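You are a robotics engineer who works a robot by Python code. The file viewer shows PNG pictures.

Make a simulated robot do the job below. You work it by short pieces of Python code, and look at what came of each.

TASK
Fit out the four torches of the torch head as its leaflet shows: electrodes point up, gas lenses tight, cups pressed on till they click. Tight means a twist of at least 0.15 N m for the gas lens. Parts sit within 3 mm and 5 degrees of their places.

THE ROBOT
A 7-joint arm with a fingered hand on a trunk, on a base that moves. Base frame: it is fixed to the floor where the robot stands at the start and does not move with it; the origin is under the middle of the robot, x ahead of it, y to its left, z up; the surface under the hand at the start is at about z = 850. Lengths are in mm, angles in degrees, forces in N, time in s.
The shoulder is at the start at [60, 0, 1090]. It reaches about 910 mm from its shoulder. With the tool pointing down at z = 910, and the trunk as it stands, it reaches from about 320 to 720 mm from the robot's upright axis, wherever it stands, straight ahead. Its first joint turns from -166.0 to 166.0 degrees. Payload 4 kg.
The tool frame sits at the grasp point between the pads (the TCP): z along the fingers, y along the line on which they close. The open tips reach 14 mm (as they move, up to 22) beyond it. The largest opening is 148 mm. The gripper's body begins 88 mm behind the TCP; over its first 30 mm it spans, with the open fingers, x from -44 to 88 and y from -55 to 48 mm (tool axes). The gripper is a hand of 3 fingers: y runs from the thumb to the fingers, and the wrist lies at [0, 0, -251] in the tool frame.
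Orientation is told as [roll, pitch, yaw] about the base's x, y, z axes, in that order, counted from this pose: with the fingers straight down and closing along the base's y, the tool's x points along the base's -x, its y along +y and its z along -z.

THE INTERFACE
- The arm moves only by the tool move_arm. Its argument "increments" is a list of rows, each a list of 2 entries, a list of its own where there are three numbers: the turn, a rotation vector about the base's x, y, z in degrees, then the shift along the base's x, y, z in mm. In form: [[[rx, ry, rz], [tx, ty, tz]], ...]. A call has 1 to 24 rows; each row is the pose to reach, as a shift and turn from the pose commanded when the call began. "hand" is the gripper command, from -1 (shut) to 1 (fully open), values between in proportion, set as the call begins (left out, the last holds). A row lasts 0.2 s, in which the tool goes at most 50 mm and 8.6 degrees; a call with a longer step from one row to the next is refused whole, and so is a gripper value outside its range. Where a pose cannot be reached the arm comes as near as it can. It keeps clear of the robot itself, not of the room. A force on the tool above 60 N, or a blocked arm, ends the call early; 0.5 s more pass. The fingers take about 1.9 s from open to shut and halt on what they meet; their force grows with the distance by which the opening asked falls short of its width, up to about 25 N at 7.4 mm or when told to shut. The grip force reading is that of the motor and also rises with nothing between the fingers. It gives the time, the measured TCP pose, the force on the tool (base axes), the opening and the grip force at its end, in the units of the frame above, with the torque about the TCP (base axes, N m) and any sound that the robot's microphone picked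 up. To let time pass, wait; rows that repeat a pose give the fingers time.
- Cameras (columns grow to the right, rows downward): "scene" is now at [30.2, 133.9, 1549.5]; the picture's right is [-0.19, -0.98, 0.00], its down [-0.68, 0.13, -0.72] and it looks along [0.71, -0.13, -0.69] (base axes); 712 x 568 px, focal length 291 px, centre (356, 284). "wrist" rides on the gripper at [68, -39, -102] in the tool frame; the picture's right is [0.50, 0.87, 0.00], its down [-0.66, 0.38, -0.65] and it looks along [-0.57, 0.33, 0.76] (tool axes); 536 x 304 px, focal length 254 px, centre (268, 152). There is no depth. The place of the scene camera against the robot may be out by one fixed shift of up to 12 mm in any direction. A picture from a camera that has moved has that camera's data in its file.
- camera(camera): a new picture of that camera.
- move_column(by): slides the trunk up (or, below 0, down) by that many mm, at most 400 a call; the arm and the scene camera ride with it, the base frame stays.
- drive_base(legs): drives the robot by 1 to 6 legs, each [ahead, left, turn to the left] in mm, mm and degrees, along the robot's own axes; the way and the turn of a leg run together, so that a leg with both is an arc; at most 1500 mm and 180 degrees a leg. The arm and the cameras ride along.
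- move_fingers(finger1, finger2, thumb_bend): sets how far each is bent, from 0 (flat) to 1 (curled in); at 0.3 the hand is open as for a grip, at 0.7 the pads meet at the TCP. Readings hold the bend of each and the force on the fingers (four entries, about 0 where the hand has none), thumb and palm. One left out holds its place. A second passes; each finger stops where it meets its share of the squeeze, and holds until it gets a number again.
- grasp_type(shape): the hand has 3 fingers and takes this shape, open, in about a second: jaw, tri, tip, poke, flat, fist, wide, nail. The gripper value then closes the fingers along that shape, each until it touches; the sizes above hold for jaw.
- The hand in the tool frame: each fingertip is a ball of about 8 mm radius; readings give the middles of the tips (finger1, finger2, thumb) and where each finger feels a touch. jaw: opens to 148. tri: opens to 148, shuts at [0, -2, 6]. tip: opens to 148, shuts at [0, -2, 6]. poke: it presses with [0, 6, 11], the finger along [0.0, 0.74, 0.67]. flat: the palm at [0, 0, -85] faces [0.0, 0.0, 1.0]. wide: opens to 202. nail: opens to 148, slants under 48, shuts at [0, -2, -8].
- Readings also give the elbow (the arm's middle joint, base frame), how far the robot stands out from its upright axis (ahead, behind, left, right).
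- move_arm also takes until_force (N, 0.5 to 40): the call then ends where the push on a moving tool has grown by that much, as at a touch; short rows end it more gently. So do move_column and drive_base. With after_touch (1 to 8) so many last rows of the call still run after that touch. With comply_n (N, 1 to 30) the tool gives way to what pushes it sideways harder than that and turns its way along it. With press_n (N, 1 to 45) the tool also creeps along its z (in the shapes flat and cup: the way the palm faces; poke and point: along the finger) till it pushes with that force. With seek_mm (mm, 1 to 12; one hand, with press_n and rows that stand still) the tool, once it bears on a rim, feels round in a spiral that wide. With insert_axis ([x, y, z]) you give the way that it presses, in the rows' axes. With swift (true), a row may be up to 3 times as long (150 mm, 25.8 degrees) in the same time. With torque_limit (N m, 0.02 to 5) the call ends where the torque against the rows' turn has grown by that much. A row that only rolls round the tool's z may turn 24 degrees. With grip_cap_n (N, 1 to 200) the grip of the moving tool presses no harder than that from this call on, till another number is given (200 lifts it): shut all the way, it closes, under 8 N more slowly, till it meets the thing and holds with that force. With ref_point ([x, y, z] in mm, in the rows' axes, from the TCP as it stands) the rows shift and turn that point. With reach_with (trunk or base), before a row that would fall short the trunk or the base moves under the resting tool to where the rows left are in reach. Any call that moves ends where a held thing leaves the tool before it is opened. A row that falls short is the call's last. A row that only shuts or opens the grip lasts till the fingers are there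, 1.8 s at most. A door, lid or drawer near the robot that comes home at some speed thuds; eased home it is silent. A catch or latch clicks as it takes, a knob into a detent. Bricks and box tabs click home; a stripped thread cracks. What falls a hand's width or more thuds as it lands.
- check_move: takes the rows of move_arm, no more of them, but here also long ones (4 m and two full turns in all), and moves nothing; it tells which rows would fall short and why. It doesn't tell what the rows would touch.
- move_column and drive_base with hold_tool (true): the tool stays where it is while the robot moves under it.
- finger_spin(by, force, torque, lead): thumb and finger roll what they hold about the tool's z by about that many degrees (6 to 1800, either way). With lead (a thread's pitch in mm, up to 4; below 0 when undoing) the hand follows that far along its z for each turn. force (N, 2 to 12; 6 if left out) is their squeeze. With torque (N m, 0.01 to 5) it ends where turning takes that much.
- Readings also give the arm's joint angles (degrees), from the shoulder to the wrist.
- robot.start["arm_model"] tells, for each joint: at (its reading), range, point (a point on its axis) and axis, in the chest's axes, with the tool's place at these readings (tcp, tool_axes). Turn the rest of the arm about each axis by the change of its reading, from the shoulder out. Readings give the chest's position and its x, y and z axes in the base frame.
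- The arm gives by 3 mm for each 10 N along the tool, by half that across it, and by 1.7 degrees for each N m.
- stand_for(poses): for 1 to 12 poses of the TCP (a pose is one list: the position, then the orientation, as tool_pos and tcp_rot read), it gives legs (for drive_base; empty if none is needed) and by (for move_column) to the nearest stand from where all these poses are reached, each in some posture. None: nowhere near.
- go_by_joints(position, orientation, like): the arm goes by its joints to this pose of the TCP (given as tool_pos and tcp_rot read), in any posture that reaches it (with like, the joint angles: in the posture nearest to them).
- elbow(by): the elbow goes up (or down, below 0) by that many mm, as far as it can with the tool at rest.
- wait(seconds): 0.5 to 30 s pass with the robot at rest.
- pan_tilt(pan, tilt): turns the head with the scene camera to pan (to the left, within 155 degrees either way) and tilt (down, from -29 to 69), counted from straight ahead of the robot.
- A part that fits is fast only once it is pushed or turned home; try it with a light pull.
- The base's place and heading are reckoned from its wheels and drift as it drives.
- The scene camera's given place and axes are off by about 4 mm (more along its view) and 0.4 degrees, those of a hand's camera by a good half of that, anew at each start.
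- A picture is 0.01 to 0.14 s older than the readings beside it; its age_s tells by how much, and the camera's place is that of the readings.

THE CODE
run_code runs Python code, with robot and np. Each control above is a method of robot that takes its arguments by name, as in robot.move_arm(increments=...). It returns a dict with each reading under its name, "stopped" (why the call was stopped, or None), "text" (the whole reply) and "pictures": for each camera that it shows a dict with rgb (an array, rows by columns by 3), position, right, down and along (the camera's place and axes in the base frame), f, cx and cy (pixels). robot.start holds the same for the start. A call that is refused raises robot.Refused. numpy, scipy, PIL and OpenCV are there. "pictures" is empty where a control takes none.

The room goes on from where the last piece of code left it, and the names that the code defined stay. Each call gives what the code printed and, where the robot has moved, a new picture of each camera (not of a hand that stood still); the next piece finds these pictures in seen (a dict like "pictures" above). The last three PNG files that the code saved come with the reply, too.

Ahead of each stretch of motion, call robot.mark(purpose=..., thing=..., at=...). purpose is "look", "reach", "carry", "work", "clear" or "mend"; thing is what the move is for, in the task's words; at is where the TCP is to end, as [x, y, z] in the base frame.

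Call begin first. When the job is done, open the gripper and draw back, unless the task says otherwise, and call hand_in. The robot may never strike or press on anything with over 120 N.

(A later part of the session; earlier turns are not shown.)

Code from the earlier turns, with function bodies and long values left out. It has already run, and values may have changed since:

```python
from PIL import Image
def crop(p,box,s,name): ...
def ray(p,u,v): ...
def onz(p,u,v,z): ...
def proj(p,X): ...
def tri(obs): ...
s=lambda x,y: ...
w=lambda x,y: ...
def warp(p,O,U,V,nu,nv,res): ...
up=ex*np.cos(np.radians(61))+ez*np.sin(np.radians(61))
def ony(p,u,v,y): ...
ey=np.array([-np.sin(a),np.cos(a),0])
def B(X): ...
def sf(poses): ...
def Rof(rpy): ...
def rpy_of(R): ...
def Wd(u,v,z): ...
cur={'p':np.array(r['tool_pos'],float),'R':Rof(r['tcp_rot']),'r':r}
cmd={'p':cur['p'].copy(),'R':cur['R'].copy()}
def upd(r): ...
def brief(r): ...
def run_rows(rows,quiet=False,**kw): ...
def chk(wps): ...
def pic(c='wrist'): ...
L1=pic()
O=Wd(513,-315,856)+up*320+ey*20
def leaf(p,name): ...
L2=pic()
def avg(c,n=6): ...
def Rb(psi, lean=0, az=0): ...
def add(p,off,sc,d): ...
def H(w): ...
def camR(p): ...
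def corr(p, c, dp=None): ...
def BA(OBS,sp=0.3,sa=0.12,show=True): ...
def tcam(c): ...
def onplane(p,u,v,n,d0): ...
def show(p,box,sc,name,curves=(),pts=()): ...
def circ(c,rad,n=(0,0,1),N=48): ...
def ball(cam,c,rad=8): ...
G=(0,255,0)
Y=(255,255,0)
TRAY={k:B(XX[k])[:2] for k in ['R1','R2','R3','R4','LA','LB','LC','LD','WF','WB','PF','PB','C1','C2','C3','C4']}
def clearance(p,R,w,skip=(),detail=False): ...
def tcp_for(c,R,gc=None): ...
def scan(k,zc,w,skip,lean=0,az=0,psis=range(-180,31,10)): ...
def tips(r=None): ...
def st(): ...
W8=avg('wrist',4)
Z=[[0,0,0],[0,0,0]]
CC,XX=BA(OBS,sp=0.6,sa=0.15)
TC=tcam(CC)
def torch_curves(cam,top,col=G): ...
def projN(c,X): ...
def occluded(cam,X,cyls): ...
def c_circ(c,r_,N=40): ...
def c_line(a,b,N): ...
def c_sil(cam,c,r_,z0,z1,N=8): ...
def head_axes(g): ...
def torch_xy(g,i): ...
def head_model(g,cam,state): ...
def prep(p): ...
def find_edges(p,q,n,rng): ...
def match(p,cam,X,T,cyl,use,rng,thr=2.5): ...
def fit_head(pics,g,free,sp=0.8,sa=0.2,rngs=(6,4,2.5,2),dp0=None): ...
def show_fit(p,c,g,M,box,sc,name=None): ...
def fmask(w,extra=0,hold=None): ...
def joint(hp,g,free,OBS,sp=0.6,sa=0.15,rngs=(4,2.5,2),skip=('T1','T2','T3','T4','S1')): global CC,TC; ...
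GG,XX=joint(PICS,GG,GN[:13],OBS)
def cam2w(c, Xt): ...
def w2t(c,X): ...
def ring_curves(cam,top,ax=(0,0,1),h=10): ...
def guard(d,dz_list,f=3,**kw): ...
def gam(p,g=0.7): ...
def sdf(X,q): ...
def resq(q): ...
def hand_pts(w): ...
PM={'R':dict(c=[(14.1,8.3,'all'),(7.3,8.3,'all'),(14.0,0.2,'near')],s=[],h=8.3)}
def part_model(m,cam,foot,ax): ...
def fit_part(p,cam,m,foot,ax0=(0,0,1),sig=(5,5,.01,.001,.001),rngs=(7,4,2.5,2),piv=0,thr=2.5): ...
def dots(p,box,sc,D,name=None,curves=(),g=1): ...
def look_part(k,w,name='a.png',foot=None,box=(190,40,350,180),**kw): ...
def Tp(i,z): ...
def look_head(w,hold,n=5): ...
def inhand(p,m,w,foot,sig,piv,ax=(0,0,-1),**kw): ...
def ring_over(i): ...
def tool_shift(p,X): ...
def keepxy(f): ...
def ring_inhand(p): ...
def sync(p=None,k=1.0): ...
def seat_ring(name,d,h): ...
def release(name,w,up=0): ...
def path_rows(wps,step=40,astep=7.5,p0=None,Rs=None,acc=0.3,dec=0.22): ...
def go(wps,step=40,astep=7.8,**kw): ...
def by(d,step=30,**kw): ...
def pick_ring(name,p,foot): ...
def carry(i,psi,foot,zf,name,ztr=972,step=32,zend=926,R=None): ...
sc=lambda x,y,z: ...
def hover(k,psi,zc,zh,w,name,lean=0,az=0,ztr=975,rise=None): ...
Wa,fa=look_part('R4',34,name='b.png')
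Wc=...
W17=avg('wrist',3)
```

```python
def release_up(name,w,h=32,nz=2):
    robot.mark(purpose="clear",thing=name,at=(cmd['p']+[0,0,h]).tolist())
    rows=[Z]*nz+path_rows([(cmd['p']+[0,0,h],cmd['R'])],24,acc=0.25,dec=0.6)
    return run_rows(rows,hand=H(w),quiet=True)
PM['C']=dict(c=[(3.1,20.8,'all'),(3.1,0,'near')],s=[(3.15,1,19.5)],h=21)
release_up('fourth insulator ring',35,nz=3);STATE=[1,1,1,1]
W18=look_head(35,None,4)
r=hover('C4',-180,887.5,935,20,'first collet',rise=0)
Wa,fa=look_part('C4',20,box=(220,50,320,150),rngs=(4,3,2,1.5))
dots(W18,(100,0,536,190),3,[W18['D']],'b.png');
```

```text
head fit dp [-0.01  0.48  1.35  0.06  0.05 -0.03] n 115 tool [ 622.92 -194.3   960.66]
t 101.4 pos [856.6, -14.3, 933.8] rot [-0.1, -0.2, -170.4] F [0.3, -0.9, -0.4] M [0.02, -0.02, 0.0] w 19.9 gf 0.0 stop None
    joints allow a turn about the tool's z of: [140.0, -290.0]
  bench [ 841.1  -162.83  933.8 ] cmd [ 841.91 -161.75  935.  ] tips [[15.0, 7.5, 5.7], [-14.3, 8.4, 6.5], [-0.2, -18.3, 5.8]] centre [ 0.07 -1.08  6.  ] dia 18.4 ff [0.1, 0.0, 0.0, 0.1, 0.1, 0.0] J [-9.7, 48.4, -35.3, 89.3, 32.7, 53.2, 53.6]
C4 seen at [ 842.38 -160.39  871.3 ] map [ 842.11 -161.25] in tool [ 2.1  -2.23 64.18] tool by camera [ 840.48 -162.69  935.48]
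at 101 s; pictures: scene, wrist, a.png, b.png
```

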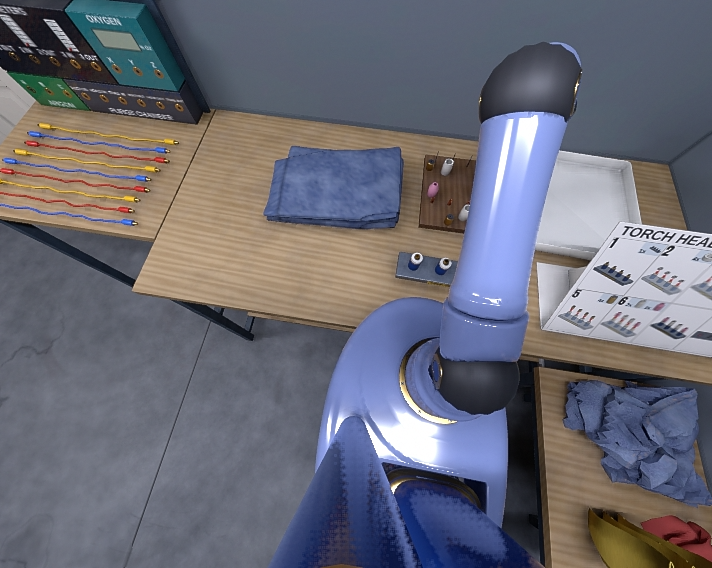

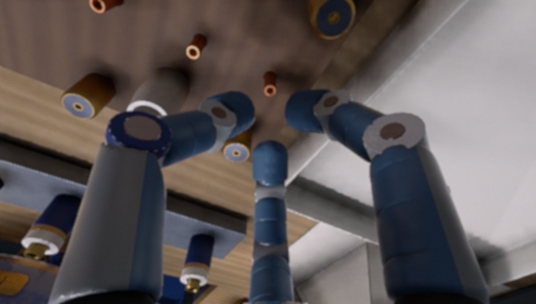

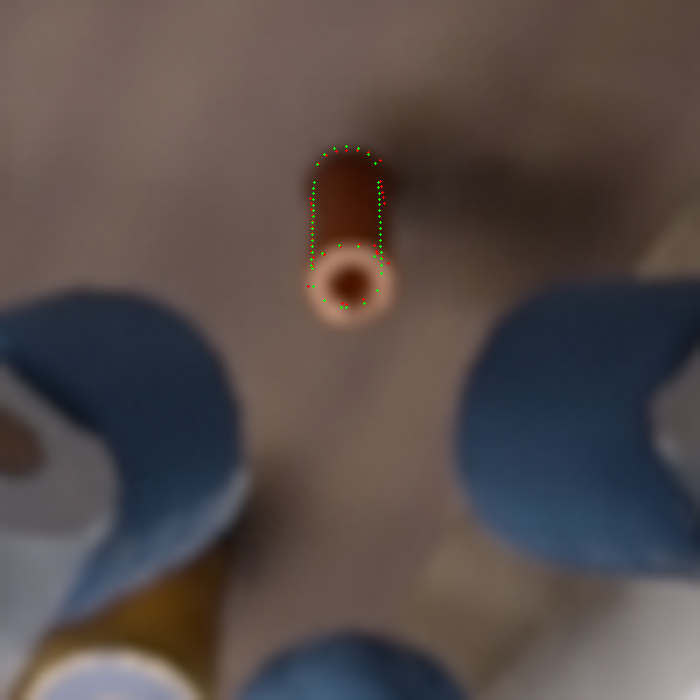

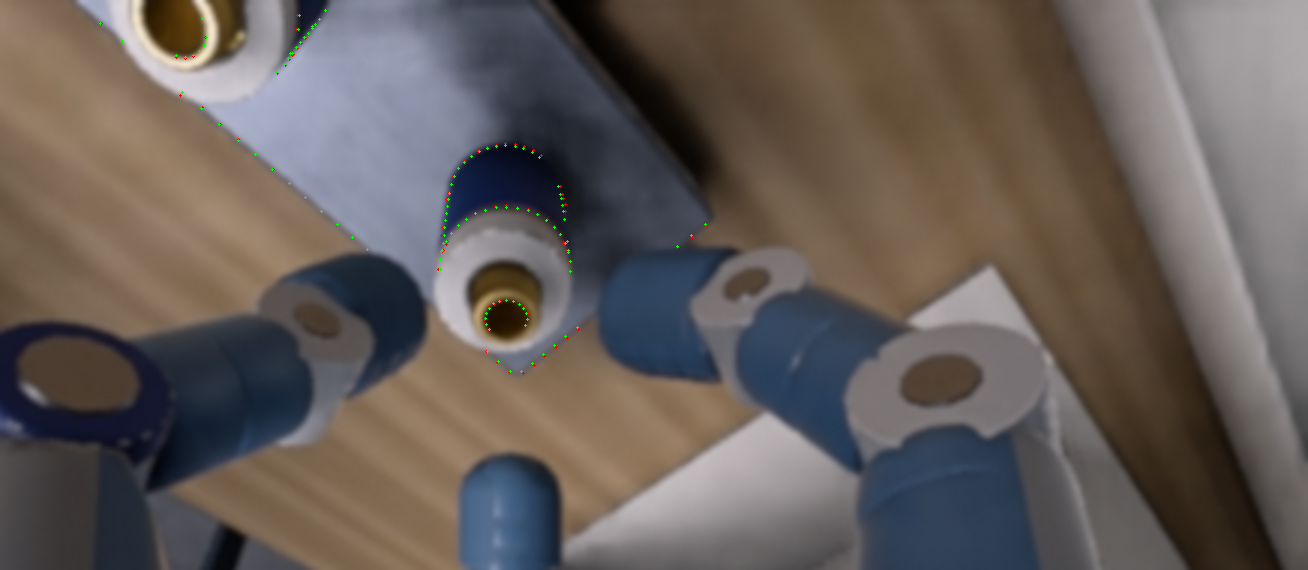

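```python
PM['C']=dict(c=[(3.55,20.8,'all'),(3.5,0,'near')],s=[(3.55,1,19.5)],h=21)
top=onz(Wa['cam'],270.1,90.9,892.1);print(B(top),w2t(Wa['cam'],top))
GC=np.array([0.1,-0.9,5.9])
def down_to(name,p,X,zt,step=16):
    # bring the world point X of picture p onto the grip's axis, at tool height zt
    t=w2t(p['cam'],X);d=tool_shift(p,X);h=t[2]-zt
    robot.mark(purpose="reach",thing=name,at=(cmd['p']+d-[0,0,h]).tolist())
    r=go([(cmd['p']+d-[0,0,min(8,h/2)],cmd['R']),(cmd['p']+d-[0,0,h],cmd['R'])],step=step);st();return r
r=down_to('first collet',Wa,top,1.5)
Wb,fb=look_part('C4',20,box=(230,80,310,160),rngs=(4,3,2,1.5))
show(gam(Wb,.8),(230,80,310,160),12,'a.png',[(TC,circ([GC[0],GC[1],1.5],3.55),G),(TC,circ([GC[0],GC[1],22.3],3.55),Y)]);
```

```text
[ 841.72 -161.25  892.1 ] [ 1.38 -1.4  43.38]
t 103.2 pos [857.3, -13.6, 892.1] rot [-0.1, -0.1, -170.4] F [-0.3, -1.5, -0.1] M [0.02, -0.03, -0.01] w 19.9 gf 0.0 stop None
    joints allow a turn about the tool's z of: [140.0, -290.0]
  bench [ 841.91 -162.26  892.1 ] cmd [ 843.19 -161.26  893.12] tips [[15.0, 7.5, 5.7], [-14.3, 8.4, 6.5], [-0.2, -18.3, 5.8]] centre [ 0.07 -1.08  6.  ] dia 18.4 ff [0.1, 0.0, 0.1, 0.0, 0.0, 0.0] J [-9.0, 53.2, -34.2, 89.0, 36.4, 49.4, 51.4]
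C4 seen at [ 843.12 -161.13  871.3 ] map [ 842.11 -161.25] in tool [ 0.21 -1.64 22.62] tool by camera [ 842.94 -162.76  893.92]
at 103 s; pictures: scene, wrist, a.png
```

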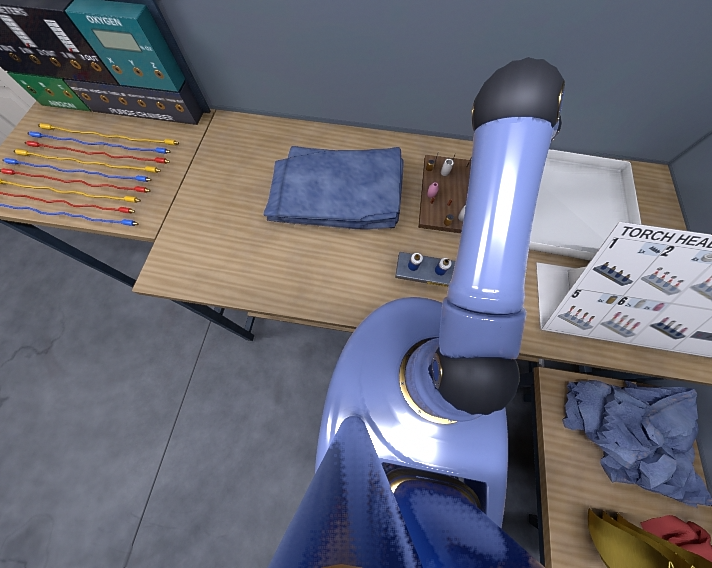

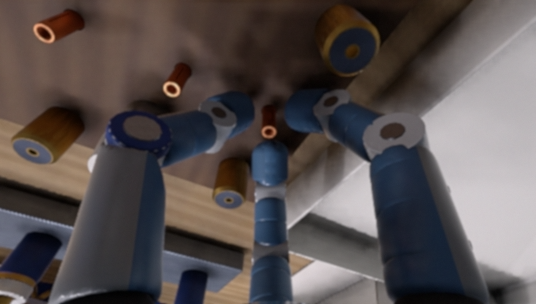

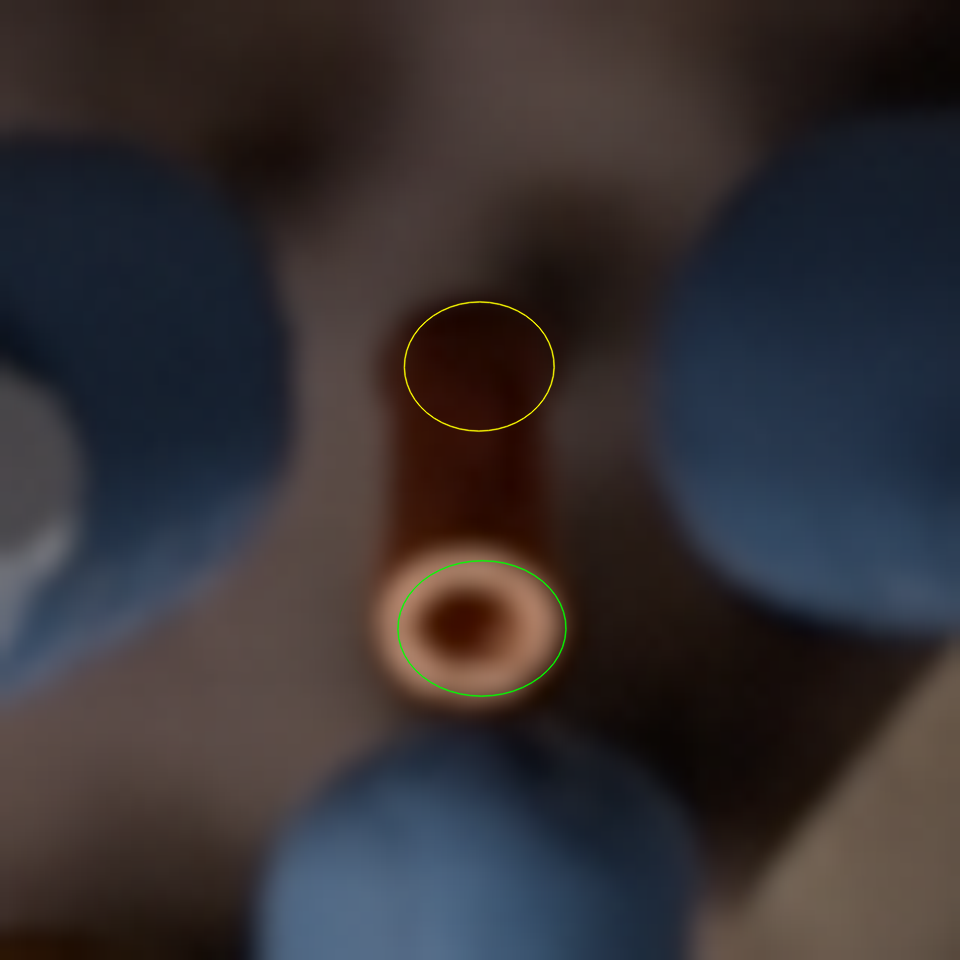

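```python
r=run_rows([Z]*3,hand=-1,grip_cap_n=7);st();Wc=avg('wrist',4)
show(gam(Wc,.8),(230,80,310,160),12,'a.png');
```

```text
t 104.7 pos [857.2, -13.8, 892.0] rot [0.0, -0.1, -170.4] F [-0.6, 0.1, -0.4] M [-0.04, 0.01, -0.04] w 4.7 gf 7.5 stop None
    mean force: [0.05, -0.05, 0.09]
    touch: [[3.1, -0.4, 6.6], [-1.6, 1.4, 6.1], [-0.4, -4.9, 5.9]]
    joints allow a turn about the tool's z of: [140.0, -290.0]
  bench [ 841.78 -162.44  892.  ] cmd [ 843.19 -161.26  893.12] tips [[6.8, 3.7, 6.0], [-7.4, 5.2, 4.7], [-0.4, -11.1, 5.3]] centre [-0.95 -1.68  5.33] dia 2.9 ff [6.4, 6.3, 0.1, 0.0, 6.8, 0.0] J [-9.0, 53.2, -34.2, 89.1, 36.4, 49.4, 51.5]
at 105 s; pictures: scene, wrist, a.png
```

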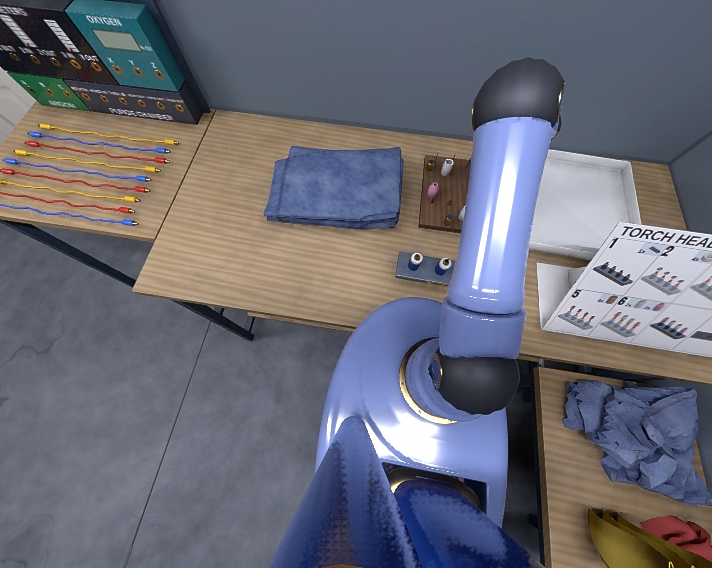

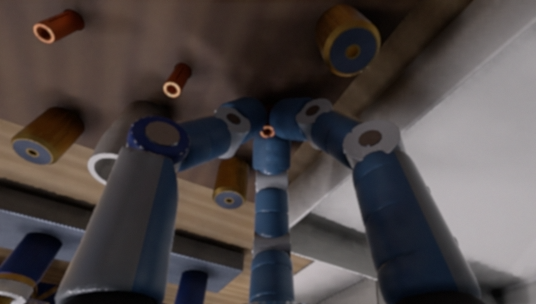

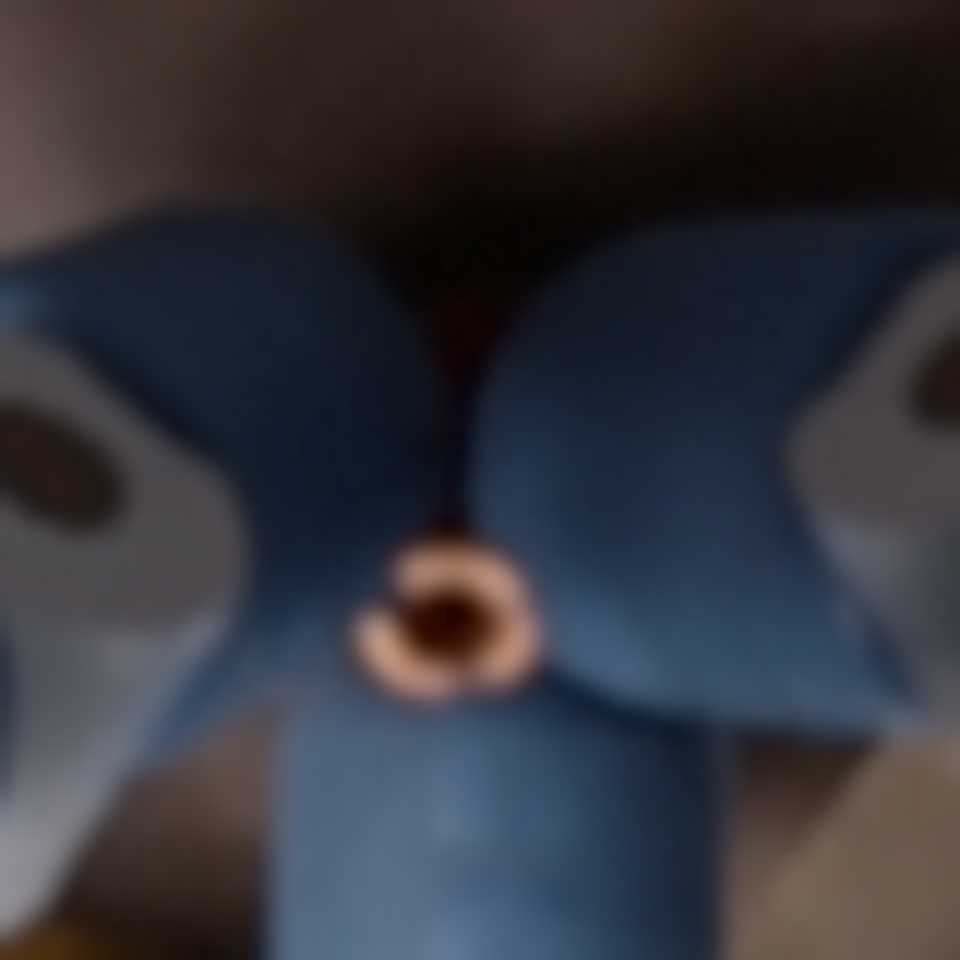

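```python
robot.mark(purpose="carry",thing="first collet",at=Tp(3,945).tolist())
r=run_rows([[[0,0,0],[0,0,z]] for z in (2,6,11,18,30,45,60,70,74)]);st();Wd_=avg('wrist',4);TRAY.pop('C4')
show(gam(Wd_,.6),(240,80,300,150),14,'a.png',[(TC,circ([-0.2,-1.8,1.5],3.6),G),(TC,circ([-0.2,-1.8,31],3.6),Y)]);
```

```text
t 106.8 pos [858.5, -12.4, 966.3] rot [-0.1, 0.0, -170.3] F [-0.5, 0.3, 0.4] M [-0.02, 0.03, -0.01] w 4.7 gf 7.2 stop None
    touch: [[3.0, -0.1, 6.6], [-2.9, -0.7, 5.8], [0.1, -5.7, 6.4]]
    joints allow a turn about the tool's z of: [130.0, -290.0]
  bench [ 843.3  -161.29  966.3 ] cmd [ 843.19 -161.26  967.12] tips [[6.8, 3.7, 6.0], [-7.4, 4.2, 4.9], [-0.4, -11.1, 5.3]] centre [-0.51 -1.9   5.4 ] dia 2.4 ff [5.4, 6.1, 0.0, 0.0, 6.9, 0.0] J [-11.2, 46.0, -37.8, 88.0, 31.7, 57.1, 54.6]
at 107 s; pictures: scene, wrist, a.png
```

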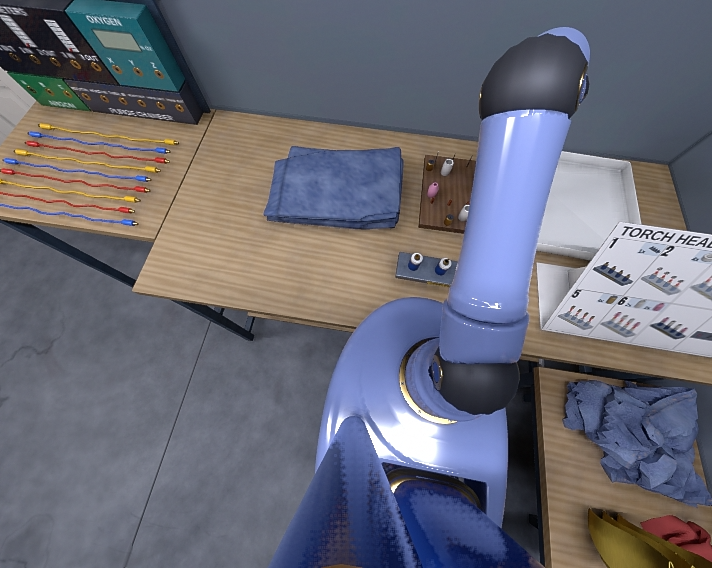

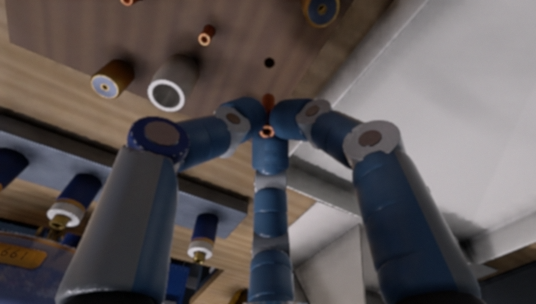

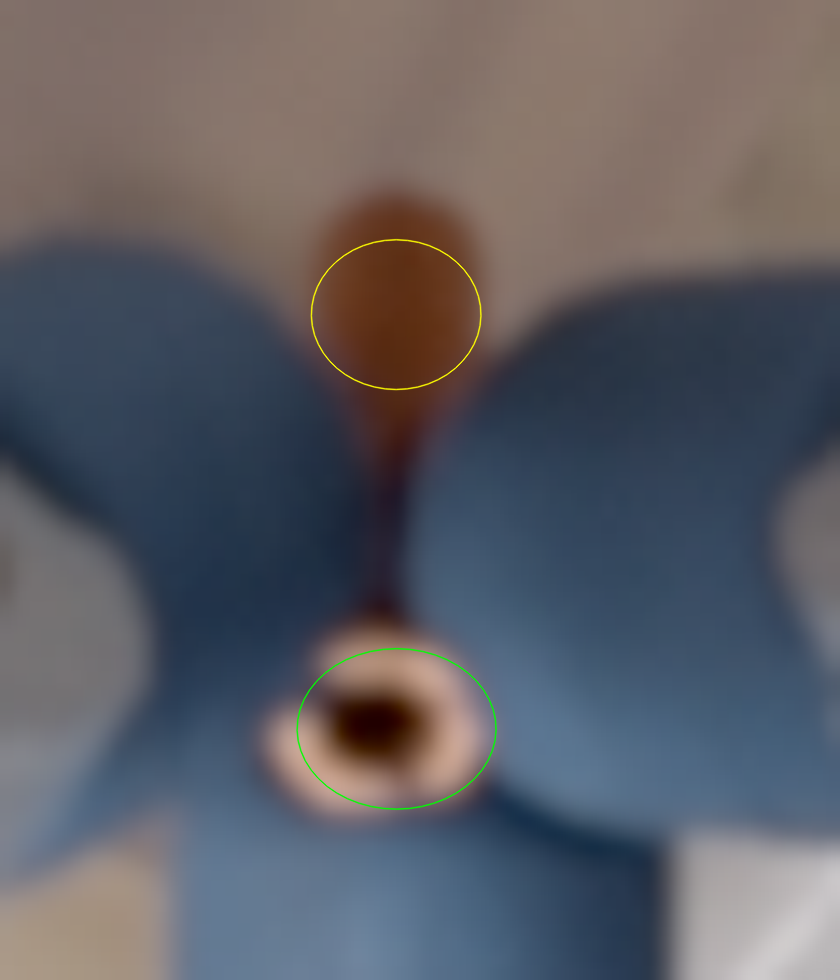

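```python
def pix2t(u,v,z): return onz(TC,u,v,z)
def foot_from_edge(u,v,z,r_):
    q=onz(TC,u,v,z);e=TC['position']-q;e[2]=0;return q-e/np.linalg.norm(e)*r_
ft=foot_from_edge(268.3,93.4,35.5,3.4);print(ft,pix2t(267,131.8,1.5))
r=carry(3,-180,ft,938,'first collet',ztr=985,zend=945)
Wc=look_head(3,[((0,-1.5,z),4.5) for z in range(0,38,3)],6)
T=Tp(3,GG['zt']);print('torch in tool',w2t(Wc['cam'],T),'by readings',w2t(corr(Wc,CC),T))
dots(Wc,(235,50,305,140),12,[Wc['D']],'a.png',[(Wc['cam'],circ(T,5.9),Y),(TC,circ(ft,3.4),(0,255,255))],g=.7);dots(Wc,(100,0,536,190),3,[Wc['D']],'b.png')
show(gam(W17,.8),(100,0,180,65),14,'c.png');
```

```text
[-0.01 -1.9  35.5 ] [-0.34 -2.5   1.5 ]
t 109.4 pos [644.8, -86.7, 973.3] rot [-0.1, -0.1, -170.3] F [-0.8, -0.2, -0.8] M [0.03, -0.04, -0.01] w 4.7 gf 7.2 stop None
    touch: [[4.1, -0.6, 5.7], [-3.4, 0.1, 6.0], [1.1, -5.9, 6.4]]
    joints allow a turn about the tool's z of: [170.0, -290.0]
  bench [ 619.95 -197.35  973.3 ] cmd [ 621.43 -195.78  973.5 ] tips [[6.8, 3.7, 6.0], [-7.4, 4.2, 4.9], [-0.4, -11.1, 5.3]] centre [-0.51 -1.9   5.4 ] dia 2.4 ff [5.4, 5.7, 0.1, 0.0, 7.4, 0.1] J [-11.8, 19.0, -45.6, 132.5, 23.1, 36.4, 39.1]
head fit dp [-0.65 -0.59  0.25  0.3   0.07 -0.02] n 139 tool [ 620.73 -197.38  974.12]
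torch in tool [ 0.75 -3.37 42.16] by readings [-0.01 -3.12 41.9 ]
at 109 s; pictures: scene, wrist, a.png, b.png, c.png
```

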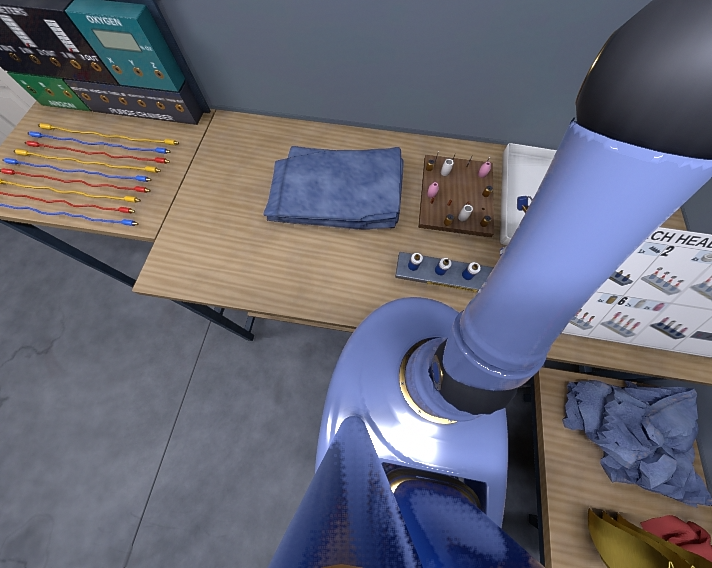

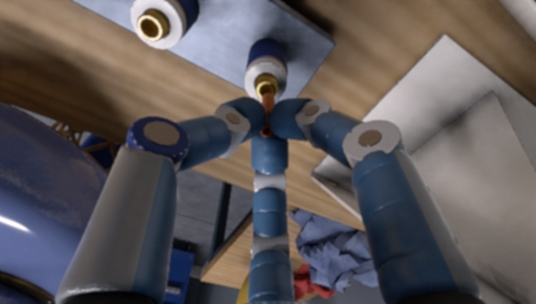

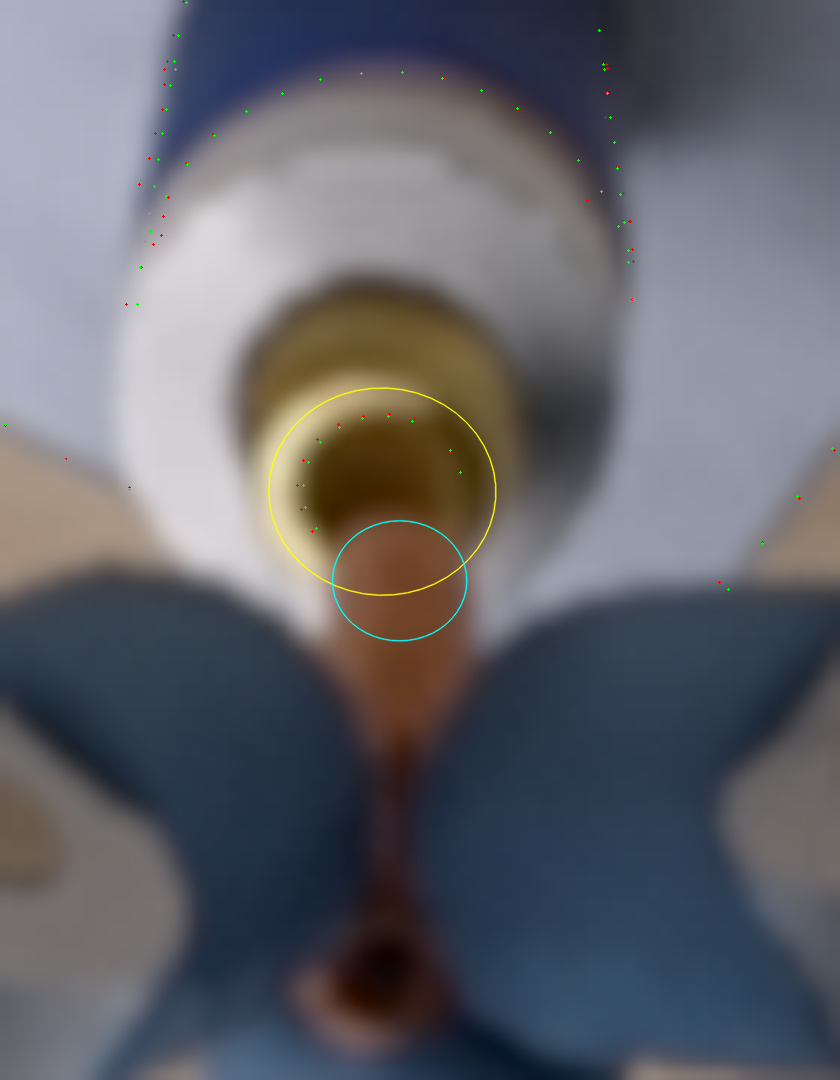

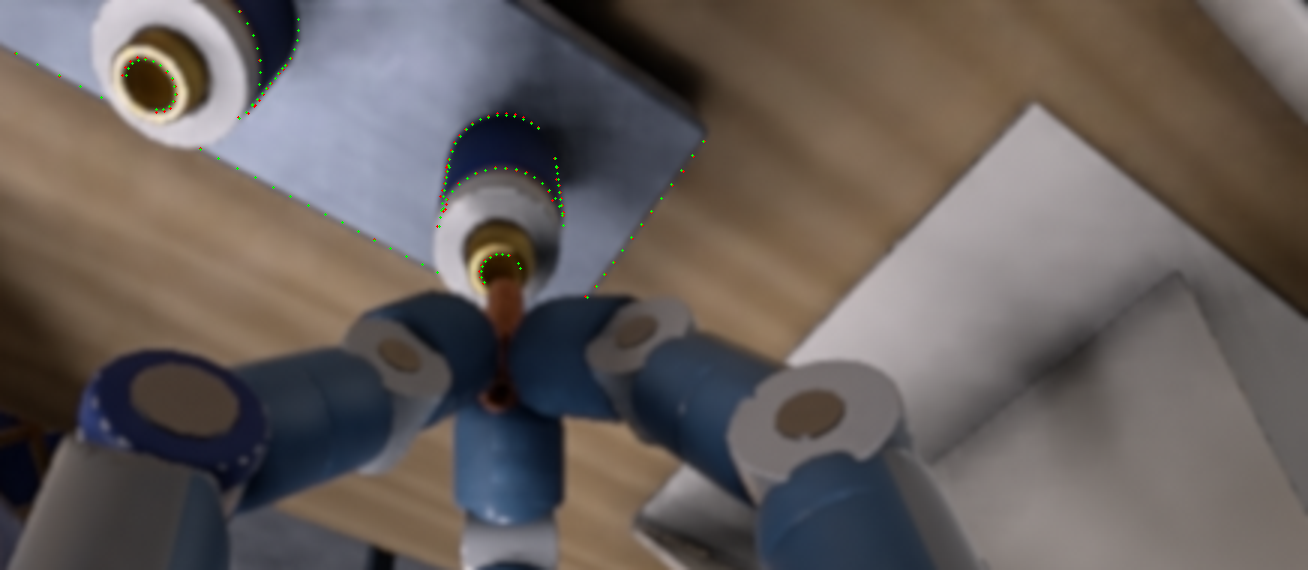

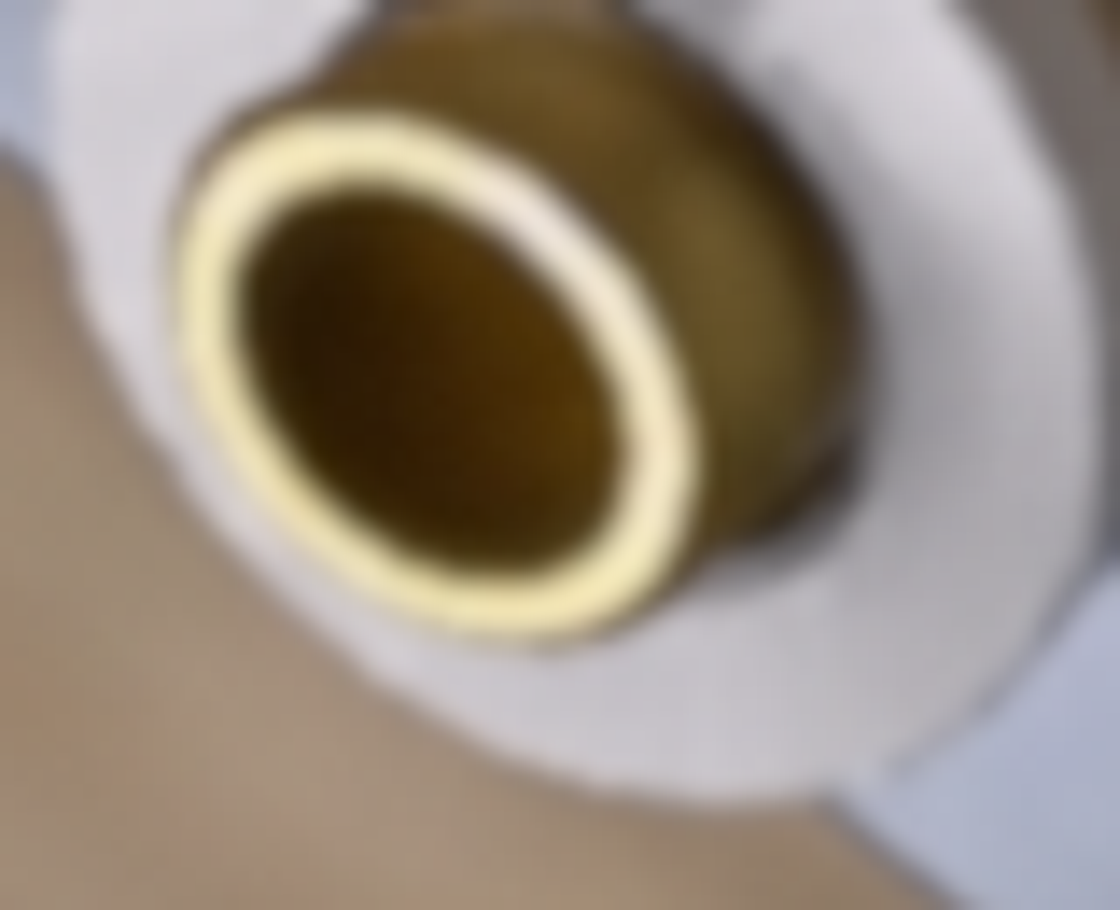

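```python
def tvec(v): return cmd['R']@np.array([v[0],v[1],0.])
robot.mark(purpose="carry",thing="first collet",at=Tp(3,948).tolist())
r=guard(tvec([0.7,-1.45]),[1.5,3,4.2,5.2,6.2,7.2,8.2,9.5,11.5,14.5,18,21.5,24,25.5],2.5);st();Wd_=avg('wrist',4)
show(gam(Wd_,.7),(235,60,305,150),11,'a.png');
```

```text
t 112.5 pos [646.6, -84.8, 946.7] rot [0.0, -0.2, -170.3] F [-1.2, 0.2, 1.4] M [0.0, 0.01, -0.01] w 5.1 gf 7.5 stop None
    touch: [[3.2, 0.2, 5.5], [-3.2, 0.2, 5.8], [0.1, -6.3, 5.1]]
    joints allow a turn about the tool's z of: [170.0, -290.0]
  bench [ 622.05 -195.79  946.7 ] cmd [ 622.13 -194.33  948.  ] tips [[7.3, 2.6, 4.7], [-7.2, 4.7, 5.2], [-0.4, -11.1, 5.3]] centre [-0.75 -1.89  5.07] dia 2.4 ff [6.0, 6.4, 0.0, 0.0, 7.8, 0.0] J [-9.5, 23.4, -42.9, 133.1, 29.6, 33.1, 33.8]
at 113 s; pictures: scene, wrist, a.png
```

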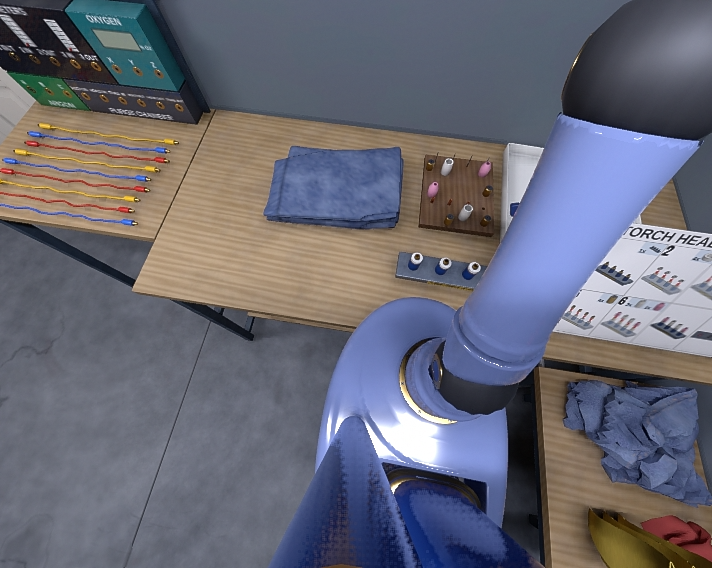

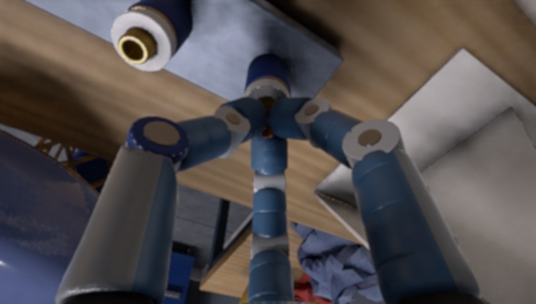

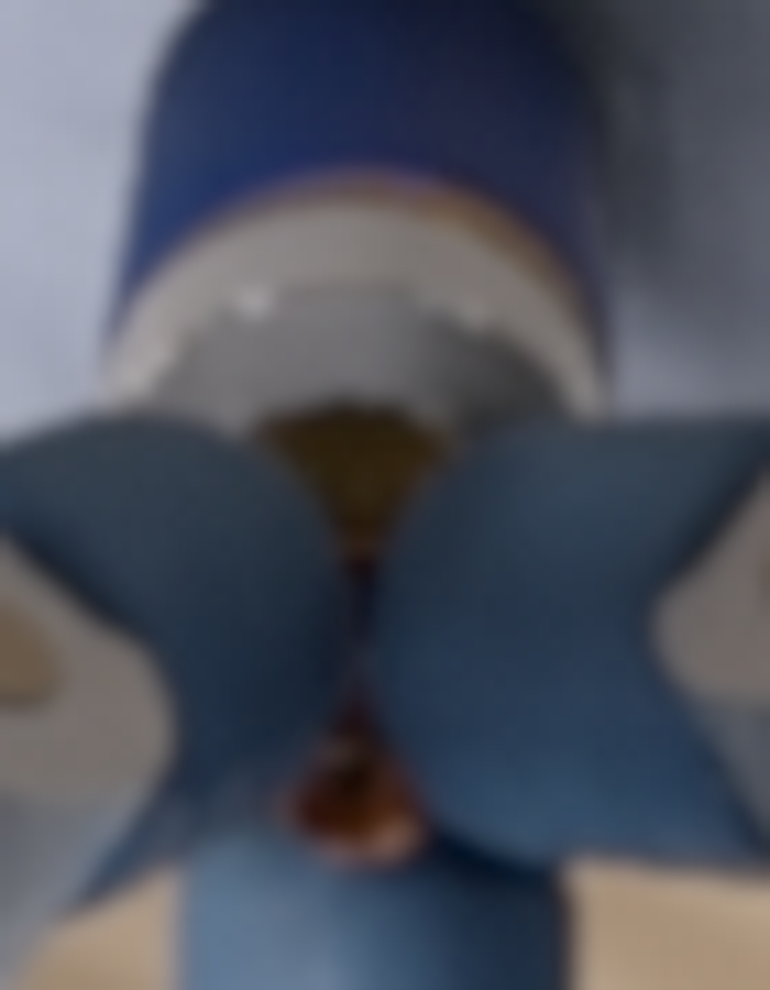

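```python
release_up('first collet',20,h=26,nz=3);brief(cur['r'])
We=look_head(20,None,5);T=Tp(3,GG['zt'])
dots(We,(235,50,305,130),12,[],'a.png',[(We['cam'],circ(T,6),Y),(We['cam'],circ(T,3.6),G)],g=.7);
```

```text
t 115.1 pos [646.6, -84.4, 974.4] rot [0.0, -0.1, -170.3] F [0.6, -0.3, -0.6] M [0.01, -0.02, -0.02] w 21.4 gf 0.1 stop None
    joints allow a turn about the tool's z of: [170.0, -290.0]
head fit dp [ 0.67 -0.17 -0.58  0.05 -0.01 -0.01] n 140 tool [ 622.68 -195.16  974.91]
at 115 s; pictures: scene, wrist, a.png
```

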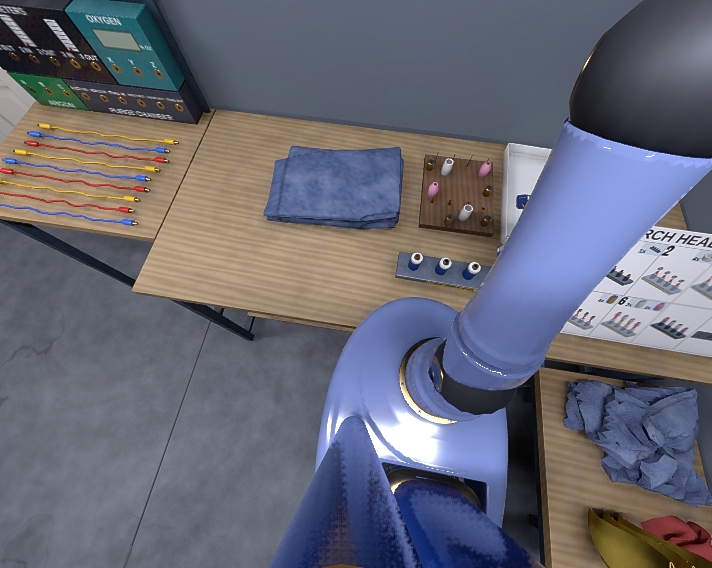

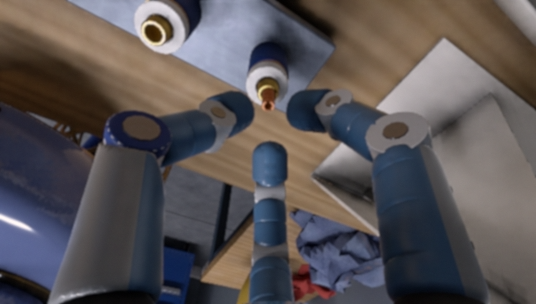

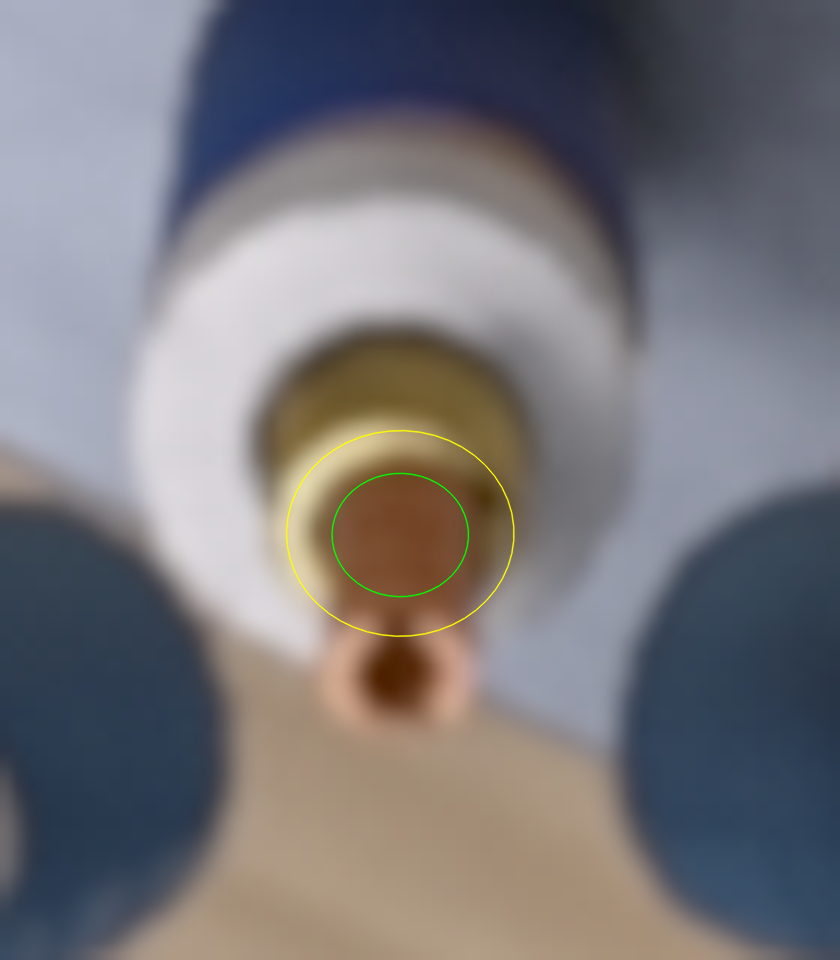

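```python
def zon(cam,i,u,v):
    o,d=ray(cam,u,v);c=torch_xy(GG,i);t=((c-o)[:2]@d[:2])/(d[:2]@d[:2]);X=o+d*t;return X[2],np.linalg.norm((X-c)[:2])
print(zon(We['cam'],3,235+398/12,50+675/12))
def panel(p,x0,y0,wd,ht,res=1/14):
    return warp(p,O-ey*x0/3-up*y0/3,-ey,-up,int(wd/3/res),int(ht/3/res),res)
from scipy.ndimage import gaussian_filter
def sharp(im,s=6,k=1.5):
    im=im.astype(float);return np.clip((im+k*(im-gaussian_filter(im,(s,s,0))))*1.35,0,255).astype(np.uint8)
Image.fromarray(np.hstack([sharp(panel(L2,720,270,160,190)),sharp(panel(L2,1020,270,160,190))])).save('a.png')
Image.fromarray(np.hstack([sharp(panel(L1,115,660,160,190)),sharp(panel(L1,420,660,160,190))])).save('b.png')
Image.fromarray(np.hstack([sharp(panel(L1,115,290,160,190)),sharp(panel(L2,720,635,160,190))])).save('c.png')
```

```text
(np.float64(946.1117295416618), np.float64(0.07986257108599107))
at 115 s; pictures: a.png, b.png, c.png
```

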